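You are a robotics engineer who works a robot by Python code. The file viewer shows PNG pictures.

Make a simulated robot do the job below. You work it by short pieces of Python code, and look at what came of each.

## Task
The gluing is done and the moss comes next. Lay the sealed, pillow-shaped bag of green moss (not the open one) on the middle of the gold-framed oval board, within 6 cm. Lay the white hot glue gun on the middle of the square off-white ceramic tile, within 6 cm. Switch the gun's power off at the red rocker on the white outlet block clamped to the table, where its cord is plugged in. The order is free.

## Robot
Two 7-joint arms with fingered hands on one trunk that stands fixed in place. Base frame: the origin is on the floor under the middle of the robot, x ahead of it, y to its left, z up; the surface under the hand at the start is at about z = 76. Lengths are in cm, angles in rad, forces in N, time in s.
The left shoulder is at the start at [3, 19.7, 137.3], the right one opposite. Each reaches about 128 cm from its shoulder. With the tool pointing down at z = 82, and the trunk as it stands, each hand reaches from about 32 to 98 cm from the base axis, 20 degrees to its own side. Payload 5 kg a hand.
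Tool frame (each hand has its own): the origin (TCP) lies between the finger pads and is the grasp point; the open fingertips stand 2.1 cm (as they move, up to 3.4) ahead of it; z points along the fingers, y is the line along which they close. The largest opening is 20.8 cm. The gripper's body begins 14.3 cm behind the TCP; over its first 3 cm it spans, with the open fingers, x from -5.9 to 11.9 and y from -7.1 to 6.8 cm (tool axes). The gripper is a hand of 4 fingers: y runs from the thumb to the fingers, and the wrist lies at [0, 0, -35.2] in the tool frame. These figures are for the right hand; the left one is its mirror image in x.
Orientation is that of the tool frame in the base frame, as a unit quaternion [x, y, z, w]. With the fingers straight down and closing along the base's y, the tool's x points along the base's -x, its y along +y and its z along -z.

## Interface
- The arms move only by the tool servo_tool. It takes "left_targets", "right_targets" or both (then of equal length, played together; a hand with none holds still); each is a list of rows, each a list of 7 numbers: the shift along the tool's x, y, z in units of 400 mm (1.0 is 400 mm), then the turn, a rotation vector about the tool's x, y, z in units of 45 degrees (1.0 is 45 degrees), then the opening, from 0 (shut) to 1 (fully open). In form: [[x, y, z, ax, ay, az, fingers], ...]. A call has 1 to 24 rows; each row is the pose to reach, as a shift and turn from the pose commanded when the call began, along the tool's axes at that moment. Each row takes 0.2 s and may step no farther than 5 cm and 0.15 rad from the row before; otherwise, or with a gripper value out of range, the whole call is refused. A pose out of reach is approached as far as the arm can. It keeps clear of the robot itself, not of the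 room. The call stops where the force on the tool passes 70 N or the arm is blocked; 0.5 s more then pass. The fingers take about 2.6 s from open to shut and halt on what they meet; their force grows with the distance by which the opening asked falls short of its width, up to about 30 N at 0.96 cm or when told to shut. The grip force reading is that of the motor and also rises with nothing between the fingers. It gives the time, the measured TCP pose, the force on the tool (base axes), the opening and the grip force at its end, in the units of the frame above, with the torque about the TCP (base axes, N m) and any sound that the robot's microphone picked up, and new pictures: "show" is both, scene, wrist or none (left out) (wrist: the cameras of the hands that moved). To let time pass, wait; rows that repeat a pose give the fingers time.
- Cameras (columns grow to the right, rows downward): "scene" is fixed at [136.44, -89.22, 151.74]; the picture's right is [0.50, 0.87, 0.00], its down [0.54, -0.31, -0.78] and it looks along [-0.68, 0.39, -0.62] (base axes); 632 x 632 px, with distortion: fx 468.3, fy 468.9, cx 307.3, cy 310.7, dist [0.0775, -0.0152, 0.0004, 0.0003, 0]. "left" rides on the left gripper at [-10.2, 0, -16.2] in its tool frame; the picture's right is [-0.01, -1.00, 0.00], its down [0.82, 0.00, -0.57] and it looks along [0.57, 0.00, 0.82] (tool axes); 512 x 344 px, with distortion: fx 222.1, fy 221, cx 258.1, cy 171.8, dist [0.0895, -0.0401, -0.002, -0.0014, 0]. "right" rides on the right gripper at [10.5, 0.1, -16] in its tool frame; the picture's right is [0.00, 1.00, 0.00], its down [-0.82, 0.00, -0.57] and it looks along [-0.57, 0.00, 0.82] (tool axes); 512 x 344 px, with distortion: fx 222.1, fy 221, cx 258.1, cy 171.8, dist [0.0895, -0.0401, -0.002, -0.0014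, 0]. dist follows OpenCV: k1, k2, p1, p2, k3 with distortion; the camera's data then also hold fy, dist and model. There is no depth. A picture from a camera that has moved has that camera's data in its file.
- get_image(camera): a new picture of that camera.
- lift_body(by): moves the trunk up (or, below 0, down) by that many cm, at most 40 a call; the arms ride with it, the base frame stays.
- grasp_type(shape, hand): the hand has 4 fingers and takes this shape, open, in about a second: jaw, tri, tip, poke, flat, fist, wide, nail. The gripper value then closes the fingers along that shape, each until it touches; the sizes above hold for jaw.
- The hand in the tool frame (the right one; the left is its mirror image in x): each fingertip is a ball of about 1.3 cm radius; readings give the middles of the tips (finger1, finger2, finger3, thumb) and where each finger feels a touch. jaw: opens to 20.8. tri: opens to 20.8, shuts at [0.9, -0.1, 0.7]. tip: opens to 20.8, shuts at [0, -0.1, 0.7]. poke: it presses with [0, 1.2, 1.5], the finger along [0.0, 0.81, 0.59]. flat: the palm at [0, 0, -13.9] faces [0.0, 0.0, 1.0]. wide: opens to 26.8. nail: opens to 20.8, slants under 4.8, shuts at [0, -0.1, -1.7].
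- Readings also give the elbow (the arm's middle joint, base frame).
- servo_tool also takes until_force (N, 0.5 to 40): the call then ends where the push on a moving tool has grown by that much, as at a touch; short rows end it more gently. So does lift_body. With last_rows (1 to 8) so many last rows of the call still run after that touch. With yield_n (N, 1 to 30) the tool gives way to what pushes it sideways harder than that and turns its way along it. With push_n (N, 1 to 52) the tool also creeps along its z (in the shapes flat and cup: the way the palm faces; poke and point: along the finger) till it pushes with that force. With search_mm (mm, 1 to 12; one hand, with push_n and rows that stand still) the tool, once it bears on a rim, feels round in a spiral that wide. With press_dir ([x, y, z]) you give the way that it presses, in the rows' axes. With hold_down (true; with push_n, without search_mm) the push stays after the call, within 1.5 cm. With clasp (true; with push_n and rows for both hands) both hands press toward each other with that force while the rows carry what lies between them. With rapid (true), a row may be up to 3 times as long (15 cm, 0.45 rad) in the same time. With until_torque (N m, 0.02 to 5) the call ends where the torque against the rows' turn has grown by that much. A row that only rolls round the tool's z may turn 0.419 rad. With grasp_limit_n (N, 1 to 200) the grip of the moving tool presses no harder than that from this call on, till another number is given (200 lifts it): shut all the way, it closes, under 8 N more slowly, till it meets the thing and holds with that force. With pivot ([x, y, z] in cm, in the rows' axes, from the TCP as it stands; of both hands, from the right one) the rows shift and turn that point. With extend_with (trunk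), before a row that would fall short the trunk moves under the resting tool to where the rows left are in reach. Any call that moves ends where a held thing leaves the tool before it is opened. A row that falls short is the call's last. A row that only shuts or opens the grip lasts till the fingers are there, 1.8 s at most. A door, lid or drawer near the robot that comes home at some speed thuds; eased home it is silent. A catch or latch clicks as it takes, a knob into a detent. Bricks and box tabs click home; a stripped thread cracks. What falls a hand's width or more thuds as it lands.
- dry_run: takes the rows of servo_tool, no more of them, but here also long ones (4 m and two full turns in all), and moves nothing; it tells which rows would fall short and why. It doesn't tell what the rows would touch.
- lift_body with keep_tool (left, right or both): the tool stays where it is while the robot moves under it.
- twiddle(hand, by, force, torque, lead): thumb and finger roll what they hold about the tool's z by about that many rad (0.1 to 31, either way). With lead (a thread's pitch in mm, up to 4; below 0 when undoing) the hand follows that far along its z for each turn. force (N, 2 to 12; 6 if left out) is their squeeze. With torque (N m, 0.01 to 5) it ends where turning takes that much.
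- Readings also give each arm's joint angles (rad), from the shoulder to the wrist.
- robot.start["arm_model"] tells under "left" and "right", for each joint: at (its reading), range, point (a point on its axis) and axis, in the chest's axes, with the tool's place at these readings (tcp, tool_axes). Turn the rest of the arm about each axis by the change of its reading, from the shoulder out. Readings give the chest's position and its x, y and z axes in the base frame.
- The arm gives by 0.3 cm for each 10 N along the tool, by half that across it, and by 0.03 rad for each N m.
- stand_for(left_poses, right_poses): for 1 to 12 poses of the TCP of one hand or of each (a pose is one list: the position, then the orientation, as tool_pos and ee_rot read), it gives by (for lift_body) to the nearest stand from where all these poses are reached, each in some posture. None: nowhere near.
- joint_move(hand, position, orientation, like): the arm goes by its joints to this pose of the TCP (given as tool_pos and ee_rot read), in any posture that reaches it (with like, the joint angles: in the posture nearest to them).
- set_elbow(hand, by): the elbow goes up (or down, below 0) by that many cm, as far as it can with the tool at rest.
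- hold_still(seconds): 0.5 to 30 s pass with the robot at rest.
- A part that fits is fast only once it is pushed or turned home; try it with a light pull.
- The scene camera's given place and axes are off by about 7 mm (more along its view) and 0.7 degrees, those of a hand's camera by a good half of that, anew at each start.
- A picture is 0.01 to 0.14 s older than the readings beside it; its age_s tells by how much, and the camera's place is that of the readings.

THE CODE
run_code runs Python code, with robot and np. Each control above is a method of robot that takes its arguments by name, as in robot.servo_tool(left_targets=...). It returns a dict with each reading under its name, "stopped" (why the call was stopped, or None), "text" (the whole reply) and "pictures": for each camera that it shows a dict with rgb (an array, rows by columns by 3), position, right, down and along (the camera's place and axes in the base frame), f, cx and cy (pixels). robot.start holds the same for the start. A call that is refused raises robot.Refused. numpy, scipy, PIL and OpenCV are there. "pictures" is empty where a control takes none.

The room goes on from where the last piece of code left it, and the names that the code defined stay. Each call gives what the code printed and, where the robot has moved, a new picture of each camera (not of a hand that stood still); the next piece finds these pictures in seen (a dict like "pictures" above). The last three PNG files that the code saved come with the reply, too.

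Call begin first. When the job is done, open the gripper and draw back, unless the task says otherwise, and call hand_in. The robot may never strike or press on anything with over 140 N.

Request:
begin()

```text
The code runs in /workdir/runs/start0.
time: 0.0
left_tool_pos: [75.42, -0.35, 107.31]
left_ee_rot: [0.0, 1.0, -0.001, -0.001]
left_contact_force: [0.5, 0.6, 0.0]
left_ft_torque: [-0.02, 0.0, -0.04]
left_opening: 20.8
left_grasp_force: 0.1
left_shape: jaw
left_fingertips: [[-3.7, 11.72, 0.86], [0.03, 11.65, 0.78], [3.74, 11.66, 0.83], [-0.03, -11.95, 0.59]]
left_joint angles: [-0.445, 0.92, -0.262, 1.44, -0.164, 0.899, 1.953]
left_elbow: [40.17, 13.05, 167.03]
right_tool_pos: [49.93, -49.72, 112.16]
right_ee_rot: [-0.001, 1.0, 0.001, 0.0]
right_contact_force: [0.0, 0.2, 0.1]
right_ft_torque: [0.0, -0.03, -0.05]
right_opening: 20.78
right_grasp_force: 0.2
right_shape: jaw
right_fingertips: [[3.69, 11.61, 0.92], [-0.02, 11.54, 0.9], [-3.76, 11.58, 0.82], [-0.03, -11.94, 0.63]]
right_joint angles: [0.274, 0.253, -0.239, 2.025, -0.372, 0.731, -1.812]
right_elbow: [18.34, -40.16, 178.04]
trunk travel left (down, up): [-22.5, 26.5]
chest position: [0.43, -0.13, 137.04]
chest axes: [[1.0, 0.0002, -0.0038], [-0.0002, 1.0, 0.0017], [0.0038, -0.0017, 1.0]]
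at 0 s; pictures: scene, right, left
```

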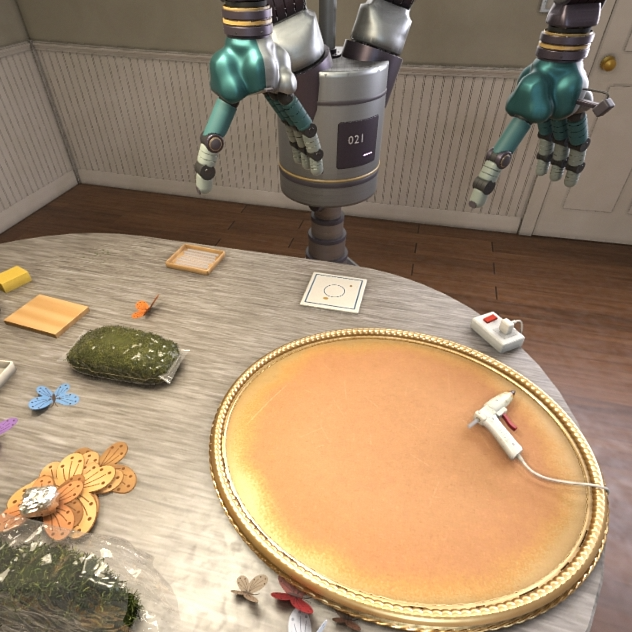

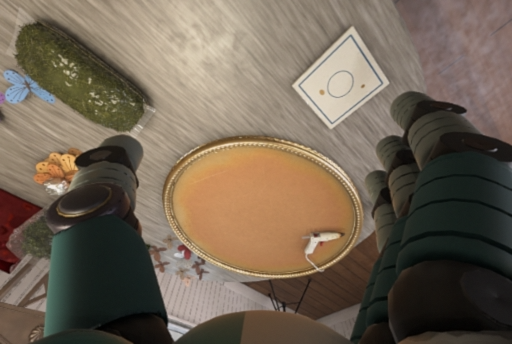

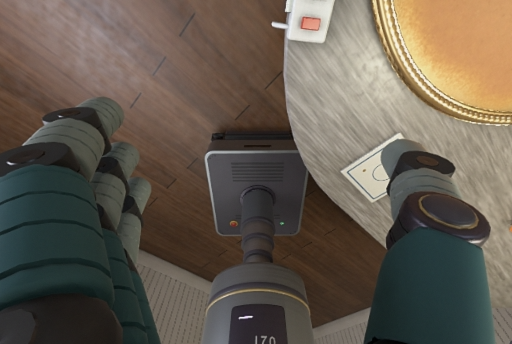

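```python
import numpy as np, cv2
from PIL import Image
s=robot.start
print(s.keys())
for k,v in s['pictures'].items():
    print(k,{a:b for a,b in v.items() if a!='rgb'})
print(s['arm_model'])
def save(img,name,scale=2,box=None):
    if box is not None:
        x0,y0,x1,y1=box; img=img[y0:y1,x0:x1]
    im=cv2.resize(np.ascontiguousarray(img),None,fx=scale,fy=scale,interpolation=cv2.INTER_CUBIC)
    Image.fromarray(im).save(name)
save(s['pictures']['scene']['rgb'],'a.png',2)
save(s['pictures']['right']['rgb'],'b.png',2.5)
save(s['pictures']['left']['rgb'],'c.png',2.5)
```

```text
dict_keys(['stopped', 'text', 'time', 'left_tool_pos', 'left_ee_rot', 'left_contact_force', 'left_ft_torque', 'left_opening', 'left_grasp_force', 'left_shape', 'left_fingertips', 'left_joint angles', 'left_elbow', 'right_tool_pos', 'right_ee_rot', 'right_contact_force', 'right_ft_torque', 'right_opening', 'right_grasp_force', 'right_shape', 'right_fingertips', 'right_joint angles', 'right_elbow', 'trunk travel left (down, up)', 'chest position', 'chest axes', 'pictures', 'arm_model'])
scene {'position': array([136.44, -89.22, 151.74]), 'right': array([0.5008, 0.8656, 0.    ]), 'down': array([ 0.5403, -0.3126, -0.7812]), 'along': array([-0.6762,  0.3913, -0.6242]), 'f': 468.3, 'cx': 307.3, 'cy': 310.7, 'fy': 468.9, 'dist': array([ 0.0775, -0.0152,  0.0004,  0.0003,  0.    ]), 'model': 'radial', 'age_s': 0.04}
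right {'position': array([ 39.65, -49.41, 128.23]), 'right': array([3.2e-03, 1.0e+00, 9.0e-04]), 'down': array([ 0.8214, -0.0031,  0.5705]), 'along': array([ 0.5705, -0.0011, -0.8214]), 'f': 222.1, 'cx': 258.1, 'cy': 171.8, 'fy': 221.0, 'dist': array([ 0.0895, -0.0401, -0.002 , -0.0014,  0.    ]), 'model': 'radial', 'age_s': 0.045}
left {'position': array([ 85.81,  -0.26, 123.5 ]), 'right': array([ 6.1e-03, -1.0e+00, -3.0e-04]), 'down': array([-0.8191, -0.0052,  0.5736]), 'along': array([-0.5736, -0.0033, -0.8191]), 'f': 222.1, 'cx': 258.1, 'cy': 171.8, 'fy': 221.0, 'dist': array([ 0.0895, -0.0401, -0.002 , -0.0014,  0.    ]), 'model': 'radial', 'age_s': 0.056}
{'left': {'at': [-0.44419, 0.92031, -0.2625, 1.43955, -0.16441, 0.89902, 1.9525], 'range': [[-2.25147, 2.25147], [-1.46608, 2.05949], [-2.56563, 2.56563], [0.03491, 2.56563], [-2.86234, 2.86234], [-2.00713, 2.00713], [-3.00197, 3.00197]], 'point': [[2.54, 13.79, -16.56], [2.47, 19.92, 0.15], [12.75, 18.31, 10.04], [39.49, 13.33, 30.04], [52.51, 8.87, 24.67], [74.45, 0.07, 6.15], [74.49, 0.05, -0.85]], 'axis': [[-0.0036, 0.3445, 0.9388], [0.431, 0.8477, -0.3094], [-0.7159, 0.1124, -0.6891], [0.2736, 0.9532, -0.1287], [-0.7305, 0.293, 0.6168], [0.3724, 0.9281, 0.0001], [-0.0066, 0.0026, 1.0]], 'slides': [False, False, False, False, False, False, False], 'tcp': [74.68, -0.02, -29.07], 'tool_axes': [[-1.0, -0.0002, -0.0066], [-0.0002, 1.0, -0.0025], [0.0066, -0.0026, -1.0]]}, 'right': {'at': [0.27419, 0.2536, -0.23946, 2.02423, -0.3721, 0.73042, -1.81165], 'range': [[-2.25147, 2.25147], [-1.46608, 2.05949], [-2.56563, 2.56563], [0.03491, 2.56563], [-2.86234, 2.86234], [-2.00713, 2.00713], [-3.00197, 3.00197]], 'point': [[2.54, -13.38, -16.52], [2.47, -19.45, 0.22], [5.89, -25.11, 12.95], [17.5, -39.91, 41.0], [29.24,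 -44.41, 33.24], [48.85, -49.24, 11.02], [48.9, -49.25, 4.02]], 'axis': [[0.0036, 0.3413, -0.94], [0.2696, 0.9048, 0.3296], [0.2381, -0.3942, 0.8876], [0.4832, 0.8409, 0.2438], [0.6531, -0.1607, -0.74], [0.2382, 0.9712, -0.0007], [0.0068, -0.0024, -1.0]], 'slides': [False, False, False, False, False, False, False], 'tcp': [49.09, -49.32, -24.2], 'tool_axes': [[-1.0, -0.0003, -0.0068], [-0.0003, 1.0, -0.0024], [0.0068, -0.0024, -1.0]]}}
at 0 s; pictures: a.png, b.png, c.png
```

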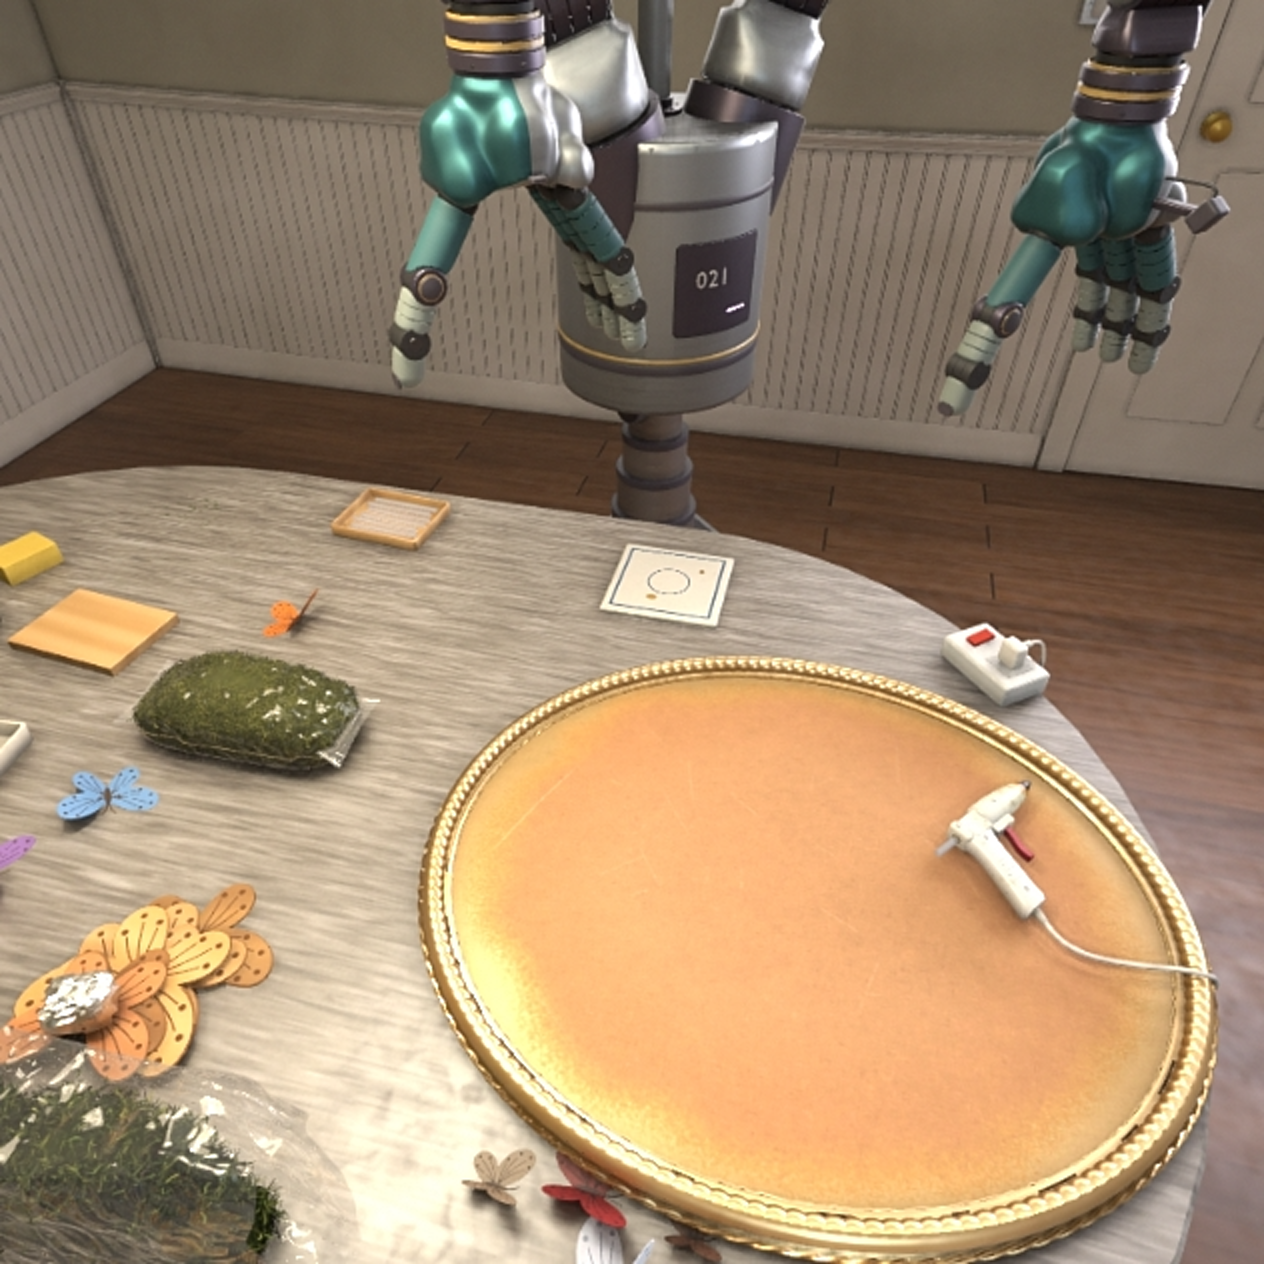

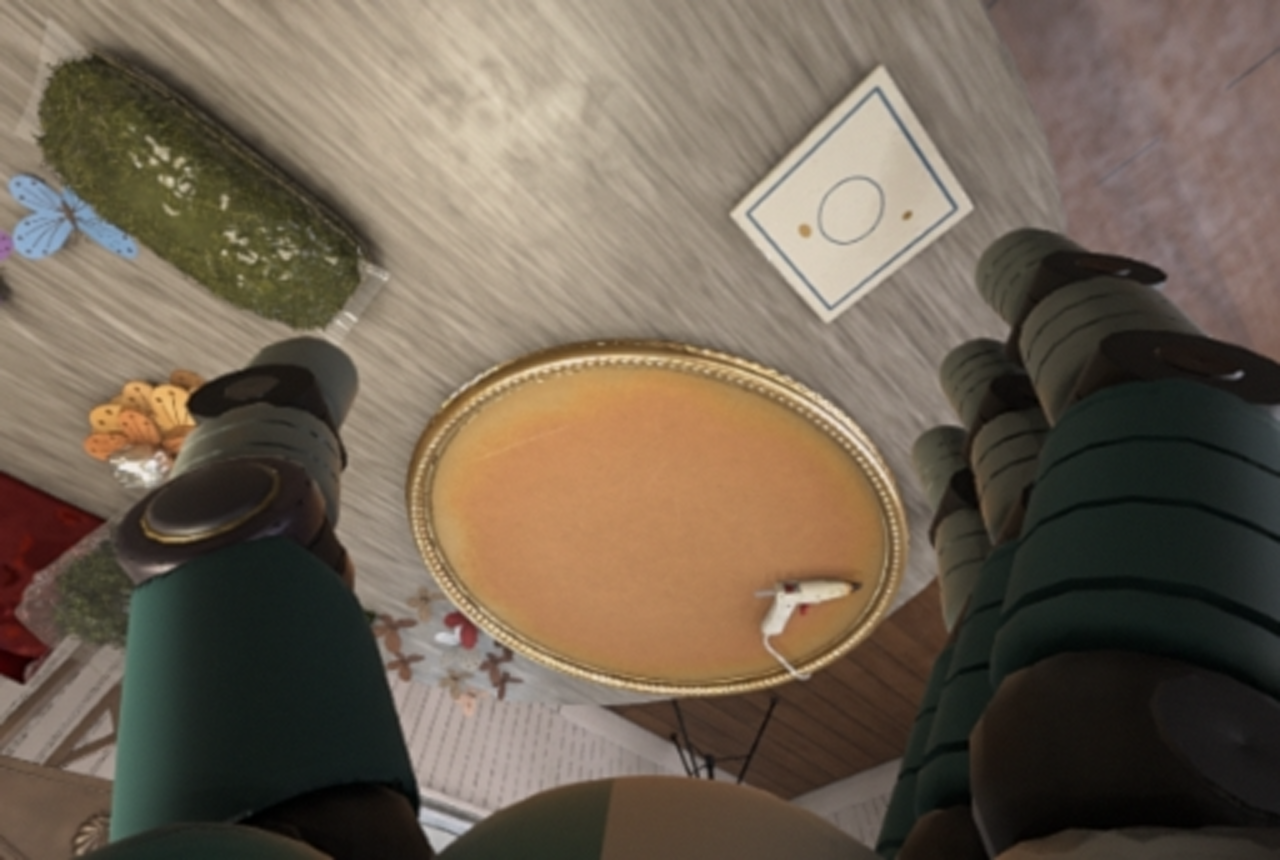

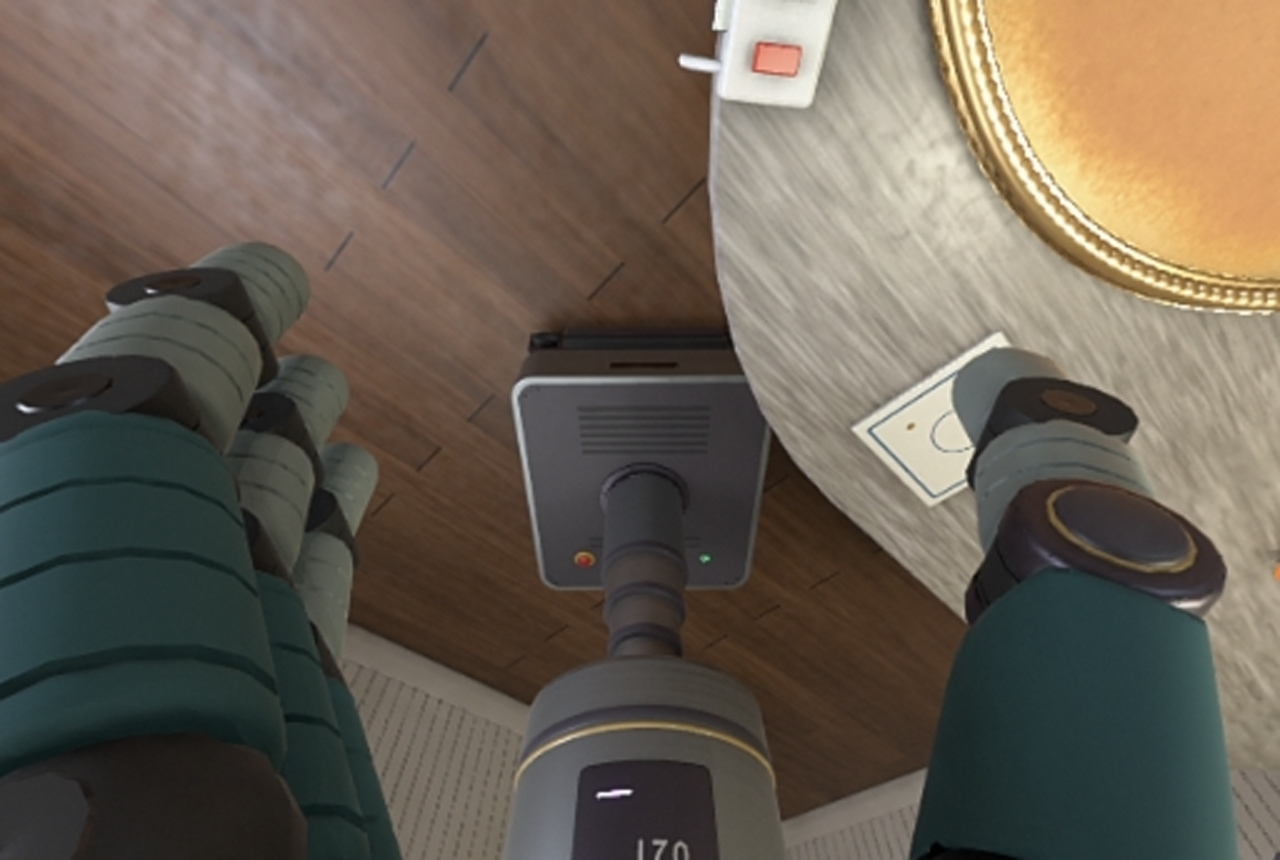

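```python
from scipy.spatial.transform import Rotation as Rot
np.set_printoptions(precision=2,suppress=True,linewidth=160)
def K(c): return np.array([[c['f'],0,c['cx']],[0,c['fy'],c['cy']],[0,0,1.]])
def ray(c,u,v):
    p=cv2.undistortPointsIter(np.array([[[u,v]]],float),K(c),np.array(c['dist'],float),None,None,(cv2.TERM_CRITERIA_COUNT|cv2.TERM_CRITERIA_EPS,50,1e-9))[0,0]
    d=p[0]*np.array(c['right'])+p[1]*np.array(c['down'])+np.array(c['along'])
    return np.array(c['position'],float),d/np.linalg.norm(d)
def onz(c,u,v,z):
    o,d=ray(c,u,v); return o+d*(z-o[2])/d[2]
def proj(c,P):
    P=np.atleast_2d(np.array(P,float))-np.array(c['position'])
    X=np.stack([P@c['right'],P@c['down'],P@c['along']],1)
    uv,_=cv2.projectPoints(X,np.zeros(3),np.zeros(3),K(c),np.array(c['dist'],float))
    return uv[:,0,:]
def tri(obs):
    A=np.zeros((3,3));b=np.zeros(3);rs=[]
    for c,u,v in obs:
        o,d=ray(c,u,v);M=np.eye(3)-np.outer(d,d);A+=M;b+=M@o;rs.append((o,d))
    P=np.linalg.solve(A,b)
    return P,[round(float(np.linalg.norm(np.cross(P-o,d))),2) for o,d in rs]
S0=s['pictures']['scene'];R0=s['pictures']['right'];L0=s['pictures']['left']
def up(x,y,k): return ((x+.5)/k-.5,(y+.5)/k-.5)
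# tile corners
sc=[(628,544),(735,557),(718,626),(600,609)]
rc=[(882,65),(973,207),(828,322),(730,214)]
for a,b in zip(sc,rc):
    print('tile',tri([(S0,*up(*a,2)),(R0,*up(*b,2.5))]), onz(S0,*up(*a,2),76.6),onz(R0,*up(*b,2.5),76.6))
print('tile L',tri([(S0,*up(735,557,2)),(R0,*up(973,207,2.5)),(L0,*up(851,428,2.5))]))
print('tile L',tri([(S0,*up(718,626,2)),(R0,*up(828,322,2.5)),(L0,*up(1002,332,2.5))]))
print('tile L',tri([(S0,*up(628,544,2)),(R0,*up(882,65,2.5)),(L0,*up(931,506,2.5))]))
print('rocker',tri([(S0,*up(981,636,2)),(L0,*up(777,59,2.5))]))
print('nozzle',tri([(S0,*up(1028,784,2)),(R0,*up(860,585,2.5))]))
print('stick',tri([(S0,*up(938,852,2)),(R0,*up(756,594,2.5))]))
print('butt',tri([(S0,*up(1036,910,2)),(R0,*up(768,635,2.5))]))
print('bag corner',tri([(S0,*up(379,701,2)),(R0,*up(388,273,2.5))]))
print('bag corner',tri([(S0,*up(340,767,2)),(R0,*up(340,340,2.5))]))
print('blue',tri([(S0,*up(108,797,2)),(R0,*up(68,213,2.5))]))
for p in [(135,715),(250,705),(360,725),(220,655),(250,770)]:
    print(p,onz(S0,*up(*p,2),79))
pts=[(740,657),(560,700),(450,800),(420,900),(470,1060),(600,1185),(850,1262),(1050,1235),(1180,1120),(1218,1000),(1180,880),(1080,770),(920,685)]
B=np.array([onz(S0,*up(*p,2),77.5) for p in pts]);print(B)
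print(cv2.fitEllipse(B[:,:2].astype(np.float32)))
```

```text
tile (array([ 41.73, -32.07,  77.59]), [0.22, 0.22]) [ 40.5  -31.57  76.6 ] [ 41.84 -31.5   76.6 ]
tile (array([ 51.98, -21.4 ,  77.52]), [0.25, 0.25]) [ 50.85 -20.23  76.6 ] [ 52.12 -21.18  76.6 ]
tile (array([ 62.51, -31.41,  76.75]), [0.11, 0.11]) [ 62.35 -31.16  76.6 ] [ 62.53 -31.47  76.6 ]
tile (array([ 52.09, -42.34,  76.91]), [0.31, 0.31]) [ 51.72 -42.47  76.6 ] [ 52.28 -42.    76.6 ]
tile L (array([ 52.43, -21.29,  76.97]), [0.78, 0.4, 0.98])
tile L (array([ 63.12, -31.75,  76.86]), [0.4, 0.7, 0.93])
tile L (array([ 42.11, -32.12,  77.17]), [0.58, 0.5, 0.88])
rocker (array([83.93, -8.67, 80.84]), [0.46, 0.46])
nozzle (array([100.68, -20.23,  77.88]), [0.46, 0.46])
stick (array([102.41, -34.18,  77.94]), [0.26, 0.26])
butt (array([111.3 , -31.51,  78.14]), [0.31, 0.31])
bag corner (array([ 56.71, -73.  ,  78.64]), [0.65, 0.65])
bag corner (array([ 63.63, -79.66,  77.99]), [0.64, 0.64])
blue (array([  52.95, -101.03,   75.08]), [0.75, 0.75])
(135, 715) [ 45.49 -96.97  79.  ]
(250, 705) [ 50.12 -86.03  79.  ]
(360, 725) [ 59.27 -76.62  79.  ]
(220, 655) [ 39.73 -87.    79.  ]
(250, 770) [ 59.92 -88.31  79.  ]
[[ 69.48 -32.99  77.5 ]
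 [ 65.27 -55.35  77.5 ]
 [ 72.76 -71.86  77.5 ]
 [ 82.44 -78.7   77.5 ]
 [ 98.33 -80.46  77.5 ]
 [111.2  -75.87  77.5 ]
 [123.48 -63.49  77.5 ]
 [128.85 -50.52  77.5 ]
 [128.39 -35.99  77.5 ]
 [123.96 -24.65  77.5 ]
 [115.16 -16.61  77.5 ]
 [101.69 -13.07  77.5 ]
 [ 83.91 -17.88  77.5 ]]
((97.23896026611328, -46.966243743896484), (62.01701354980469, 70.22193145751953), 147.39894104003906)
at 0 s; pictures: none, as the robot has not moved
```

```python
last=dict(s)
def upd(r):
    global last
    if 'left_tool_pos' in r or 'right_tool_pos' in r:
        last={**last,**r}
    return r
def pose(h): return np.array(last[h+'_tool_pos'],float),Rot.from_quat(last[h+'_ee_rot'])
DOWN=Rot.from_quat([0,1,0,0])
grip={'left':1.0,'right':1.0}
def brief(r,h):
    print('t',r.get('time'),'stopped',r.get('stopped'),h,'pos',r[h+'_tool_pos'],'rot',r[h+'_ee_rot'],'F',r[h+'_contact_force'],'T',r[h+'_ft_torque'],'open',r[h+'_opening'],'gf',r[h+'_grasp_force'])
def rows_to(h,P,R=None,g=None,step=3.0,astep=0.1,n=None):
    p0,R0_=pose(h)
    if R is None: R=R0_
    if g is None: g=grip[h]
    d=R0_.inv().apply(np.array(P,float)-p0); rv=(R0_.inv()*R).as_rotvec()
    if n is None: n=int(max(1,np.ceil(np.linalg.norm(d)/step),np.ceil(np.linalg.norm(rv)/astep)))
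    return [list(d*(i/n)/40)+list(rv*(i/n)/(np.pi/4))+[g] for i in range(1,n+1)]
def move(h,P,R=None,g=None,step=3.0,astep=0.1,quiet=False,**kw):
    if g is not None: grip[h]=g
    if R is None: R=pose(h)[1]
    for it in range(12):
        rows=rows_to(h,P,R,None,step,astep)
        r=upd(robot.servo_tool(**{h+'_targets':[[float(x) for x in q] for q in rows[:24]]},**kw))
        if r['stopped'] or len(rows)<=24: break
    if not quiet: brief(r,h)
    return r
def dry(h,P,R=None):
    rows=rows_to(h,P,R,None,n=8)
    r=robot.dry_run(**{h+'_targets':[[float(x) for x in q] for q in rows]})
    print(r['text']); return r
def pic(c): return robot.get_image(camera=c)['pictures'][c]
dry('left',[86,-6,96],DOWN)
r=move('left',[86,-6,96],DOWN)
print(r['text'])
L1=pic('left'); save(L1['rgb'],'a.png',2.5)
```

```text
every row is in reach
left fingertips at the last pose, as now bent (base frame): [[89.7, 5.8, 95.4], [86.0, 5.8, 95.4], [82.3, 5.8, 95.4], [86.0, -17.9, 95.5]]
t 2.5 stopped None left pos [86.01, -6.01, 96.13] rot [0.0, 1.0, 0.0, -0.001] F [0.2, 0.0, 0.5] T [-0.05, -0.02, -0.03] open 20.8 gf 0.1
time: 2.5
left_tool_pos: [86.01, -6.01, 96.13]
left_ee_rot: [0.0, 1.0, 0.0, -0.001]
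left_contact_force: [0.2, 0.0, 0.5]
left_ft_torque: [-0.05, -0.02, -0.03]
left_opening: 20.8
left_grasp_force: 0.1
left_shape: jaw
left_fingertips: [[-3.7, 11.72, 0.86], [0.03, 11.65, 0.78], [3.74, 11.66, 0.83], [-0.03, -11.95, 0.59]]
left_joint angles: [-0.361, 1.309, -0.237, 0.904, -0.122, 1.038, 1.925]
left_elbow: [47.63, 7.95, 150.8]
right_tool_pos: [49.86, -49.72, 112.13]
right_ee_rot: [-0.001, 1.0, 0.001, -0.001]
right_contact_force: [-0.3, -0.8, 0.4]
right_ft_torque: [-0.03, -0.01, -0.01]
right_opening: 20.78
right_grasp_force: 0.0
right_shape: jaw
right_fingertips: [[3.69, 11.61, 0.92], [-0.02, 11.54, 0.9], [-3.76, 11.58, 0.82], [-0.03, -11.94, 0.63]]
right_joint angles: [0.274, 0.253, -0.239, 2.025, -0.372, 0.731, -1.812]
right_elbow: [18.17, -40.33, 178.08]
left joints allow a turn about the tool's z of: [5.236, -1.222]
trunk travel left (down, up): [-22.5, 26.5]
chest position: [0.46, -0.16, 137.05]
chest axes: [[1.0, 0.0, -0.004], [0.0001, 1.0, 0.0019], [0.004, -0.0019, 1.0]]
at 2 s; pictures: scene, left, a.png
```

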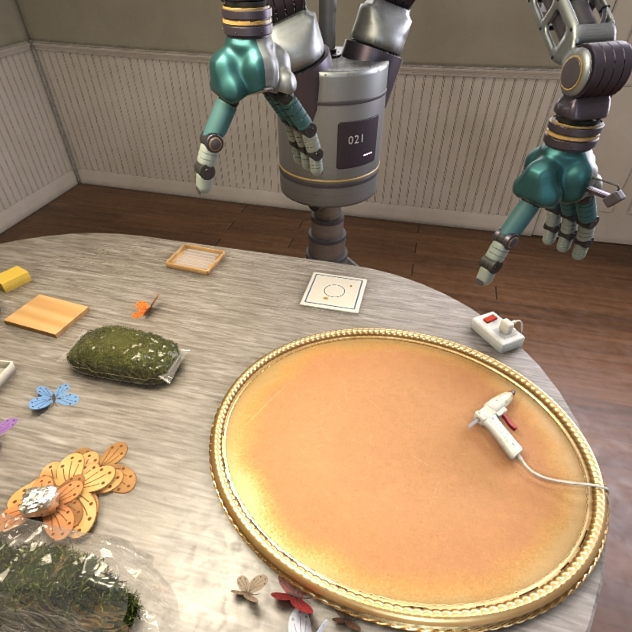

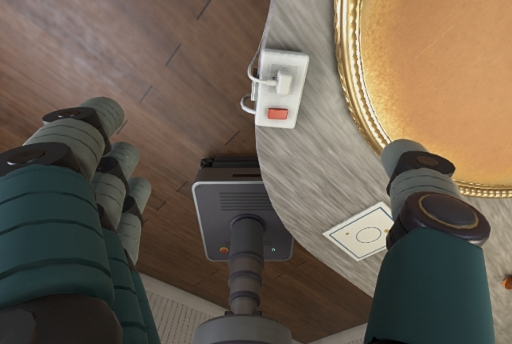

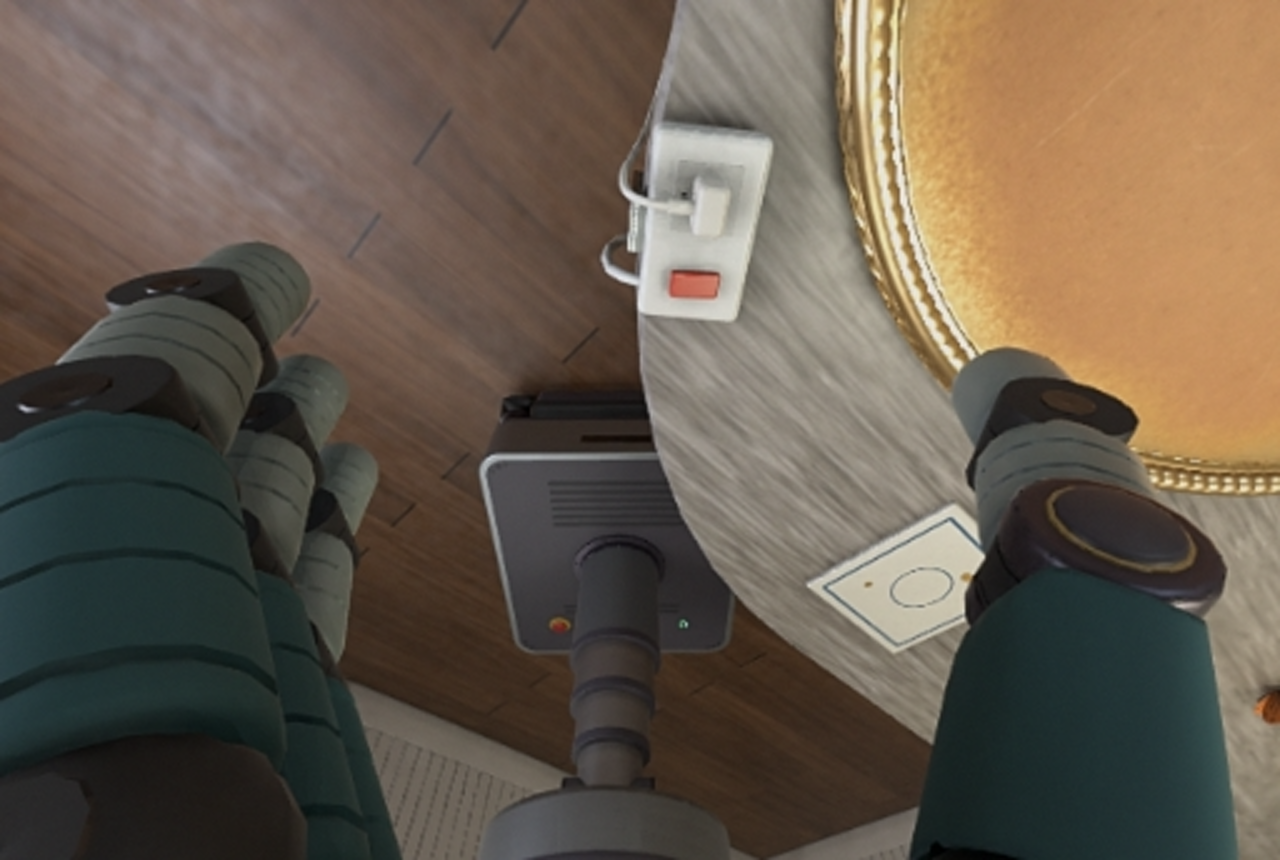

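```python
r=move('left',[86,-7.5,85],DOWN,step=2)
L2=pic('left'); save(L2['rgb'],'a.png',8,(210,80,330,200))
S1=pic('scene'); save(S1['rgb'],'b.png',10,(455,295,545,370))
print(proj(L2,[83.9,-8.7,80.8]))
save(L1['rgb'],'c.png',8,(220,30,330,140))
```

```text
t 4.3 stopped None left pos [86.2, -7.32, 84.94] rot [0.0, 1.0, 0.0, -0.001] F [-0.5, -0.8, 0.8] T [-0.03, -0.02, -0.02] open 20.8 gf 0.0
[[270.81 158.48]]
at 4 s; pictures: scene, left, a.png, b.png, c.png
```

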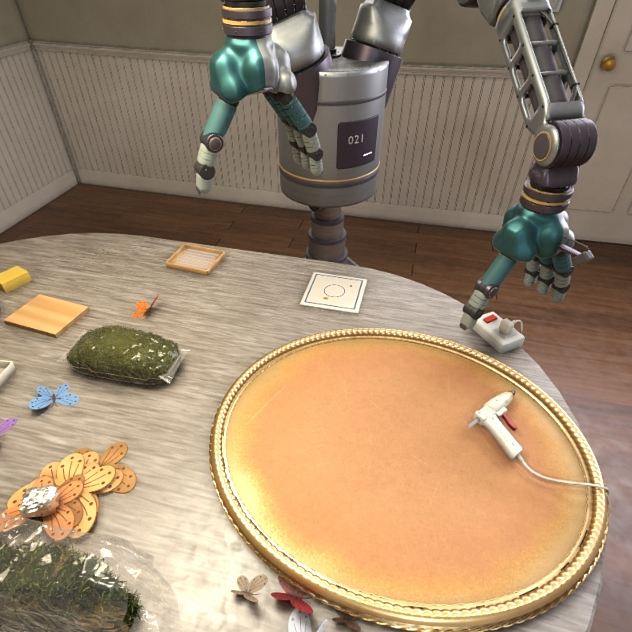

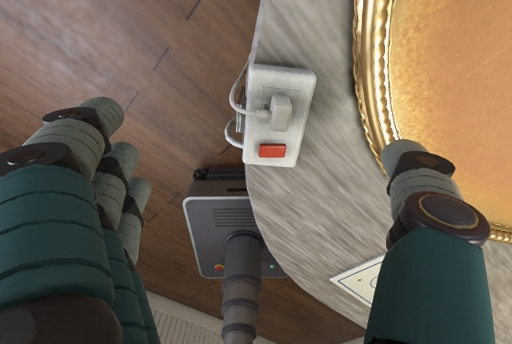

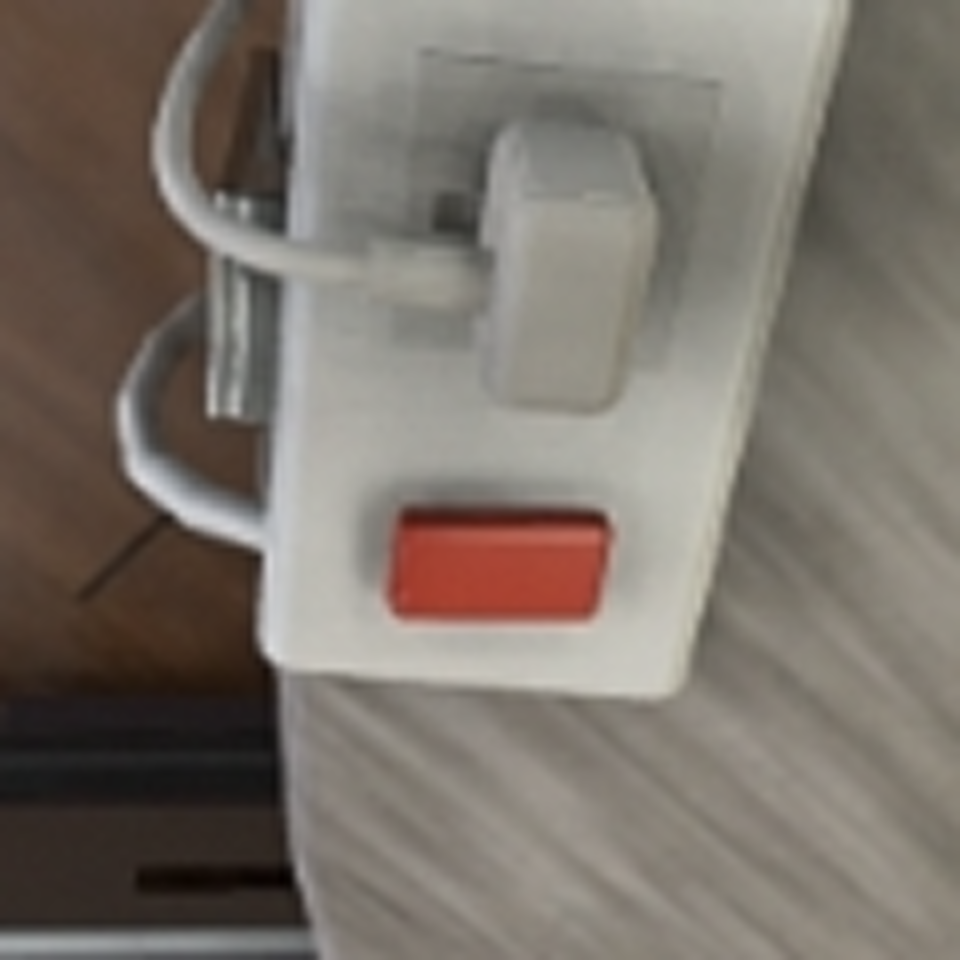

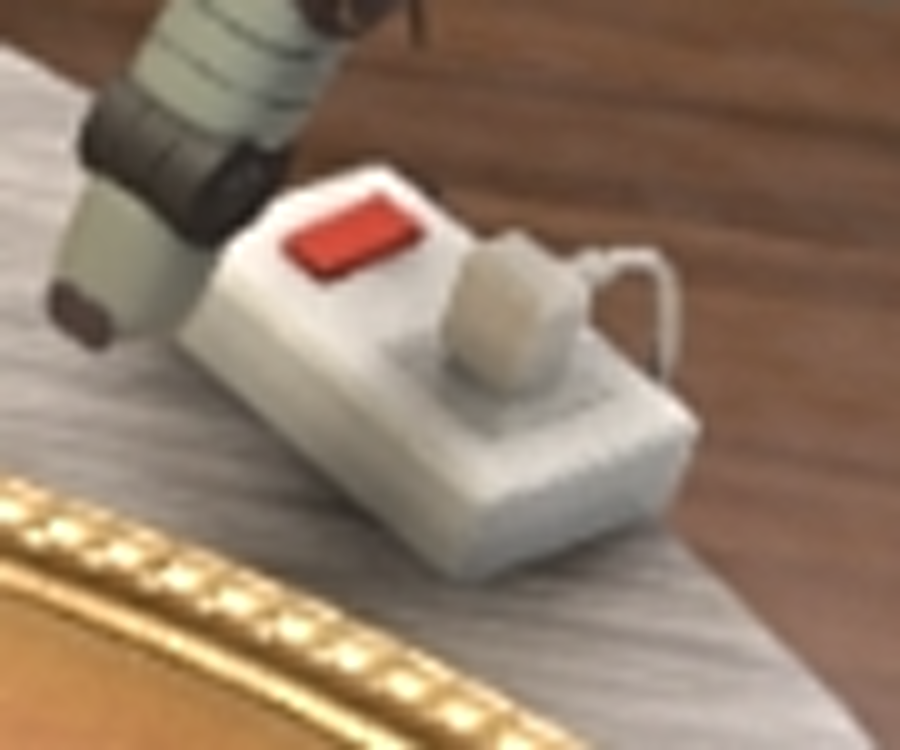

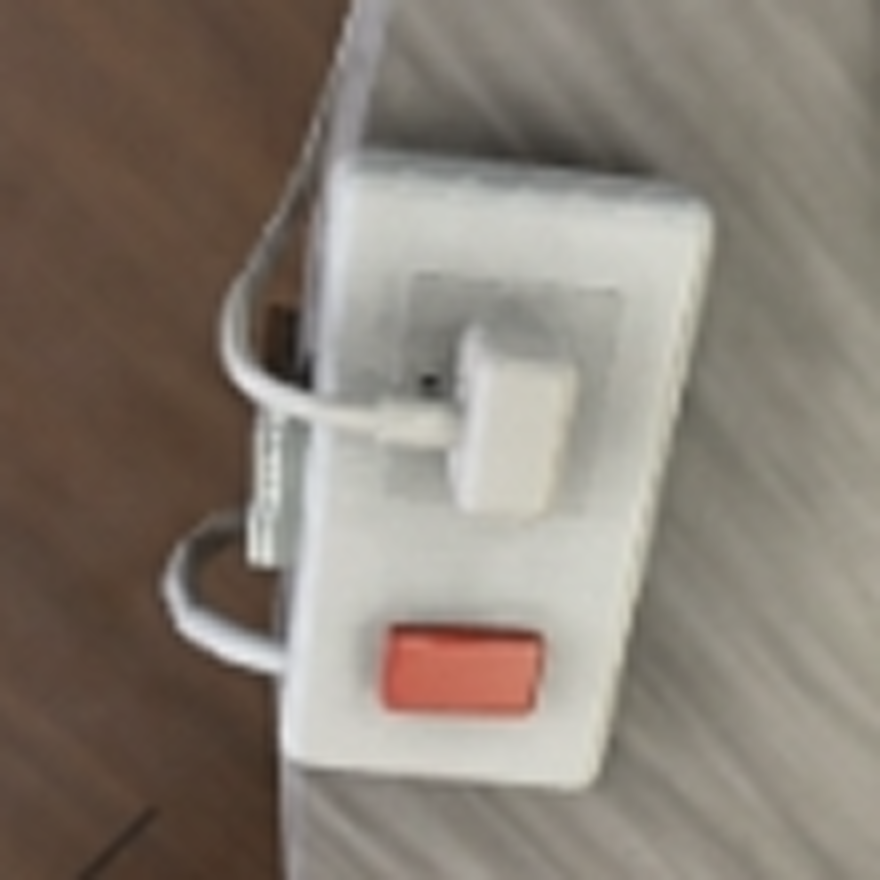

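```python
def cr(x,y,k,box): 
    u,v=up(x,y,k); return (u+box[0],v+box[1])
b2=(210,80);b1=(220,30);bs=(455,295)
def redmask(c,box):
    x0,y0,x1,y1=box
    im=cv2.resize(c['rgb'][y0:y1,x0:x1].astype(np.float32),None,fx=10,fy=10,interpolation=cv2.INTER_CUBIC)
    sc=(im[...,0]-im[...,1]); th=np.percentile(sc,97)*0.5
    m=(sc>th).astype(np.uint8)
    n,lab,st,ce=cv2.connectedComponentsWithStats(m); i=1+np.argmax(st[1:,4])
    return cr(*ce[i],10,box), st[i]
o=[]
for c,box in [(L0,(295,12,328,36)),(L1,(262,102,294,125)),(L2,(252,138,292,163)),(S1,(478,310,502,326))]:
    ce,st=redmask(c,box);print(ce,st);o.append((c,*ce))
print(tri(o[:3]),tri(o))
# block far corners
print('blk far +y',tri([(L1,*cr(292,765,8,b1)),(L2,*cr(272,662,8,b2)),(L0,*up(722,98,2.5))]))
print('blk far -y',tri([(L1,*cr(597,787,8,b1)),(L2,*cr(683,694,8,b2)),(L0,*up(810,107,2.5))]))
print('rk far +y',tri([(L1,*cr(383,712,8,b1)),(L2,*cr(390,617,8,b2)),(L0,*up(752,71,2.5))]))
print('rk far -y',tri([(L1,*cr(533,715,8,b1)),(L2,*cr(595,620,8,b2)),(L0,*up(796,76,2.5))]))
print('plug top',tri([(L1,*cr(510,440,8,b1)),(L2,*cr(570,305,8,b2))]))
print('plug hole',tri([(L1,*cr(430,380,8,b1)),(L2,*cr(453,210,8,b2))]))
print('plate c',tri([(L1,*cr(412,273,8,b1)),(L2,*cr(420,50,8,b2))]),tri([(L1,*cr(624,291,8,b1)),(L2,*cr(722,84,8,b2))]))
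```

```text
(np.float64(309.8823521704952), np.float64(23.17260022709407)) [   55    47   201   138 22898]
(np.float64(276.93642203669447), np.float64(113.54754036894465)) [   55    65   202   110 20003]
(np.float64(271.74048707415756), np.float64(150.7417410507459)) [   66    69   275   127 32377]
(np.float64(489.71340708649234), np.float64(318.075297849296)) [  57   45  130   79 6463]
(array([84.28, -8.74, 79.68]), [0.17, 0.07, 0.11]) (array([84.2 , -8.73, 80.4 ]), [0.32, 0.33, 0.38, 0.85])
blk far +y (array([82.09, -5.56, 78.79]), [0.1, 0.04, 0.13])
blk far -y (array([ 81.57, -11.7 ,  78.74]), [0.09, 0.1, 0.19])
rk far +y (array([83.63, -7.28, 79.95]), [0.1, 0.08, 0.18])
rk far -y (array([ 83.37, -10.21,  79.53]), [0.08, 0.07, 0.14])
plug top (array([89.01, -9.25, 82.16]), [0.07, 0.07])
plug hole (array([89.57, -8.  , 80.69]), [0.05, 0.05])
plate c (array([90.88, -7.67, 79.01]), [0.01, 0.01]) (array([ 90.77, -11.11,  79.98]), [0.0, 0.0])
at 4 s; pictures: none, as the robot has not moved
```

```python
r=move('left',[77.5,-7.5,86],DOWN,step=2)
L3=pic('left'); uv=proj(L3,[84.28,-8.74,79.7])[0]; print(uv)
b3=(int(uv[0])-50,max(0,int(uv[1])-50)); save(L3['rgb'],'a.png',9,(b3[0],b3[1],b3[0]+100,b3[1]+100))
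r=move('left',[80,-7.5,92],DOWN,step=2)
Rt=Rot.from_rotvec([0,0,0.6])*DOWN
dry('left',[86,-5,89],Rt)
r=move('left',[86,-5,89],Rt,step=2)
L4=pic('left'); uv=proj(L4,[84.28,-8.74,79.7])[0]; print(uv)
b4=(int(uv[0])-50,max(0,int(uv[1])-60)); save(L4['rgb'],'b.png',9,(b4[0],b4[1],b4[0]+100,b4[1]+100))
print(b3,b4)
```

```text
t 5.8 stopped None left pos [77.39, -7.6, 85.93] rot [0.001, 1.0, 0.001, 0.006] F [-0.2, 0.7, 0.4] T [0.04, 0.01, -0.02] open 20.8 gf 0.1
[270.57  61.59]
t 7.0 stopped None left pos [79.97, -7.45, 92.1] rot [0.001, 1.0, 0.0, -0.004] F [0.1, -1.0, -1.0] T [0.03, 0.01, 0.04] open 20.8 gf 0.0
every row is in reach
left fingertips at the last pose, as now bent (base frame): [[82.4, 6.7, 88.2], [79.3, 4.6, 88.2], [76.3, 2.5, 88.2], [92.8, -14.9, 88.4]]
t 8.9 stopped None left pos [86.09, -4.94, 89.0] rot [-0.298, 0.954, 0.0, 0.0] F [-0.2, 0.1, -0.1] T [-0.01, -0.01, 0.0] open 20.8 gf 0.0
[274.02 146.67]
(220, 11) (224, 86)
at 9 s; pictures: scene, left, a.png, b.png
```

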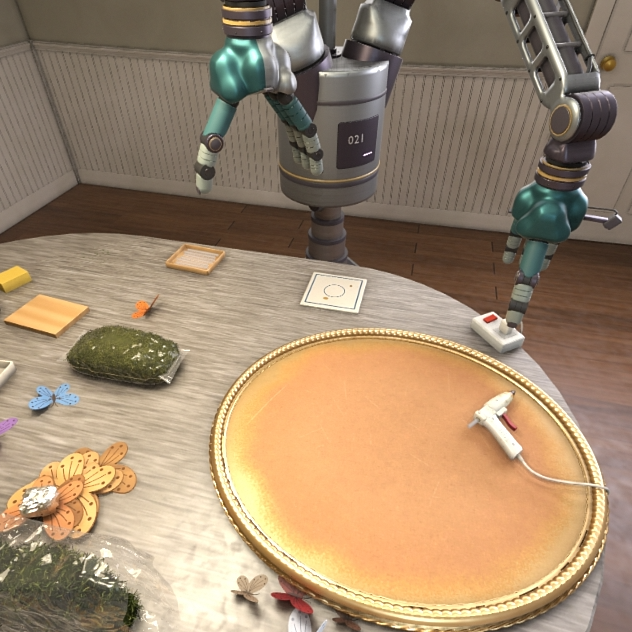

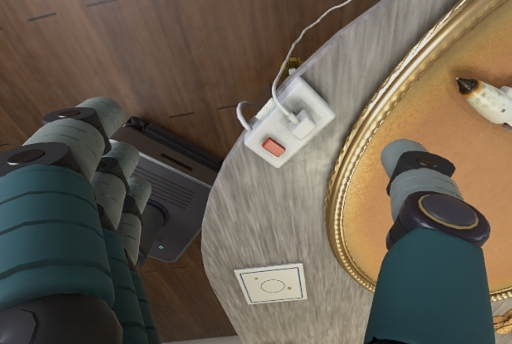

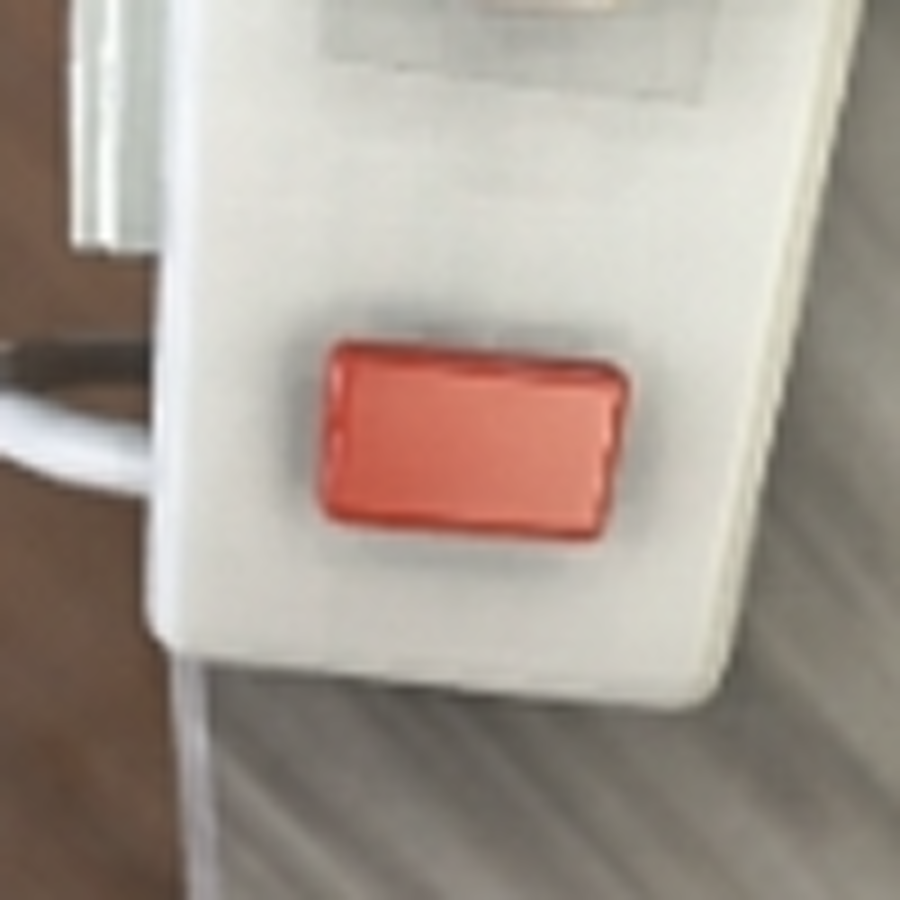

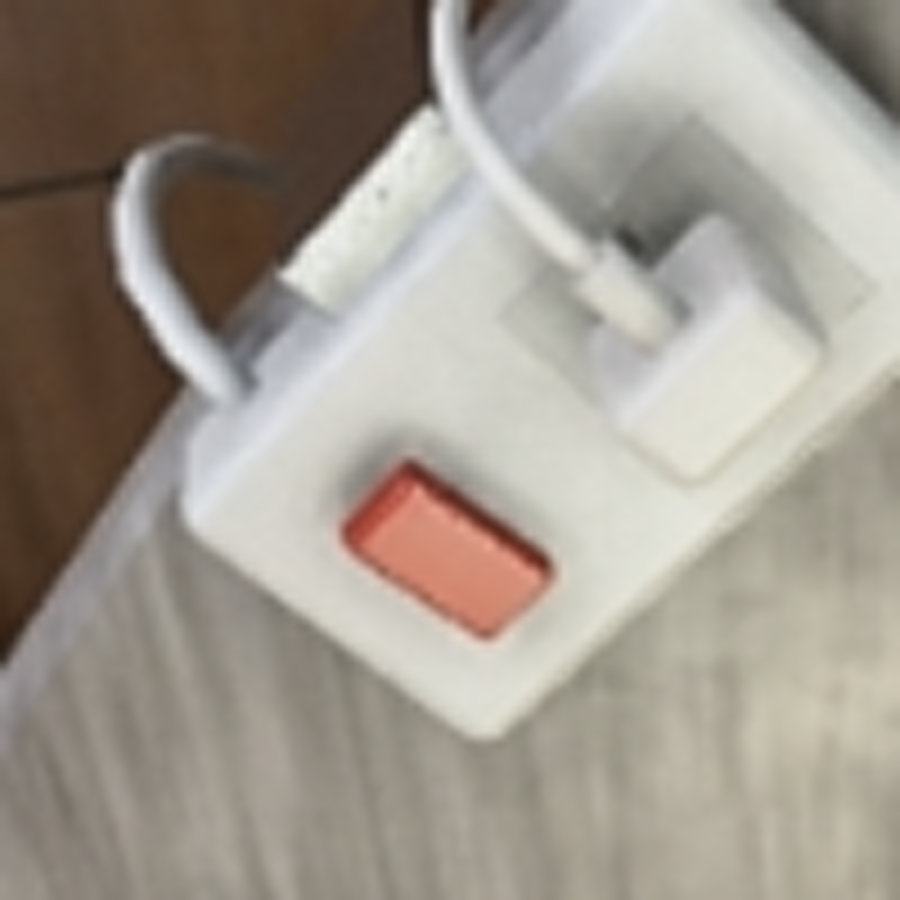

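```python
C={}
C['far+y']=tri([(L2,*cr(390,617,8,b2)),(L3,*cr(322,520,9,b3)),(L4,*cr(342,545,9,b4))])
C['far-y']=tri([(L2,*cr(595,620,8,b2)),(L3,*cr(603,543,9,b3)),(L4,*cr(487,642,9,b4))])
C['near+y']=tri([(L2,*cr(400,540,8,b2)),(L3,*cr(335,362,9,b3)),(L4,*cr(410,490,9,b4))])
C['near-y']=tri([(L2,*cr(610,535,8,b2)),(L3,*cr(625,380,9,b3)),(L4,*cr(550,585,9,b4))])
for k in C: print(k,C[k])
print('blk',tri([(L2,*cr(272,662,8,b2)),(L3,*cr(160,645,9,b3)),(L4,*cr(190,525,9,b4))]),tri([(L2,*cr(683,694,8,b2)),(L3,*cr(715,705,9,b3)),(L4,*cr(485,742,9,b4))]))
print('plate',tri([(L2,*cr(722,84,8,b2)),(L4,*cr(878,293,9,b4))]),tri([(L3,*cr(325,58,9,b3)),(L4,*cr(497,318,9,b4))]))
print('plug',tri([(L2,*cr(570,305,8,b2)),(L4,*cr(722,385,9,b4))]))
r=move('left',[82,-3,96],DOWN,step=2)
r=upd(robot.grasp_type(shape='poke',hand='left'));print(r['text'])
```

```text
far+y (array([83.69, -7.32, 80.09]), [0.04, 0.11, 0.13])
far-y (array([ 83.4 , -10.21,  79.63]), [0.05, 0.12, 0.14])
near+y (array([85.1 , -7.45, 80.49]), [0.03, 0.11, 0.13])
near-y (array([ 84.85, -10.27,  79.87]), [0.06, 0.15, 0.2])
blk (array([82.31, -5.58, 79.18]), [0.06, 0.09, 0.13]) (array([ 81.57, -11.71,  78.78]), [0.08, 0.14, 0.18])
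plate (array([ 90.44, -11.31,  78.96]), [0.05, 0.05]) (array([87.37, -7.31, 79.24]), [0.14, 0.14])
plug (array([88.81, -9.37, 81.61]), [0.02, 0.02])
t 11.3 stopped None left pos [81.95, -3.16, 96.03] rot [-0.001, 1.0, 0.0, 0.002] F [0.5, 0.4, 0.3] T [-0.01, -0.06, -0.01] open 20.8 gf 0.0
time: 12.9
left_tool_pos: [81.95, -3.17, 96.06]
left_ee_rot: [-0.001, 1.0, 0.0, 0.003]
left_contact_force: [-0.1, 0.0, 0.3]
left_ft_torque: [0.01, 0.03, -0.04]
left_opening: 0.02
left_grasp_force: 0.1
left_shape: poke
left_fingertips: [[-3.64, 1.61, -5.11], [-0.03, 1.71, -4.67], [3.68, 1.59, -5.12], [0.0, 0.51, 0.41]]
left_joint angles: [-0.374, 1.192, -0.251, 1.162, -0.136, 0.888, 1.929]
left_elbow: [46.2, 9.6, 156.16]
right_tool_pos: [49.91, -49.73, 112.12]
right_ee_rot: [-0.001, 1.0, 0.001, -0.001]
right_contact_force: [0.2, -0.2, -0.1]
right_ft_torque: [0.01, -0.03, 0.01]
right_opening: 20.78
right_grasp_force: 0.1
right_shape: jaw
right_fingertips: [[3.69, 11.61, 0.92], [-0.02, 11.54, 0.9], [-3.76, 11.58, 0.82], [-0.03, -11.94, 0.63]]
right_joint angles: [0.276, 0.258, -0.239, 2.026, -0.372, 0.724, -1.812]
right_elbow: [18.43, -40.58, 178.34]
trunk travel left (down, up): [-22.5, 26.5]
chest position: [0.48, -0.22, 137.39]
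chest axes: [[1.0, 0.0, -0.004], [0.0, 1.0, 0.0019], [0.004, -0.0019, 1.0]]
at 13 s; pictures: scene, left
```

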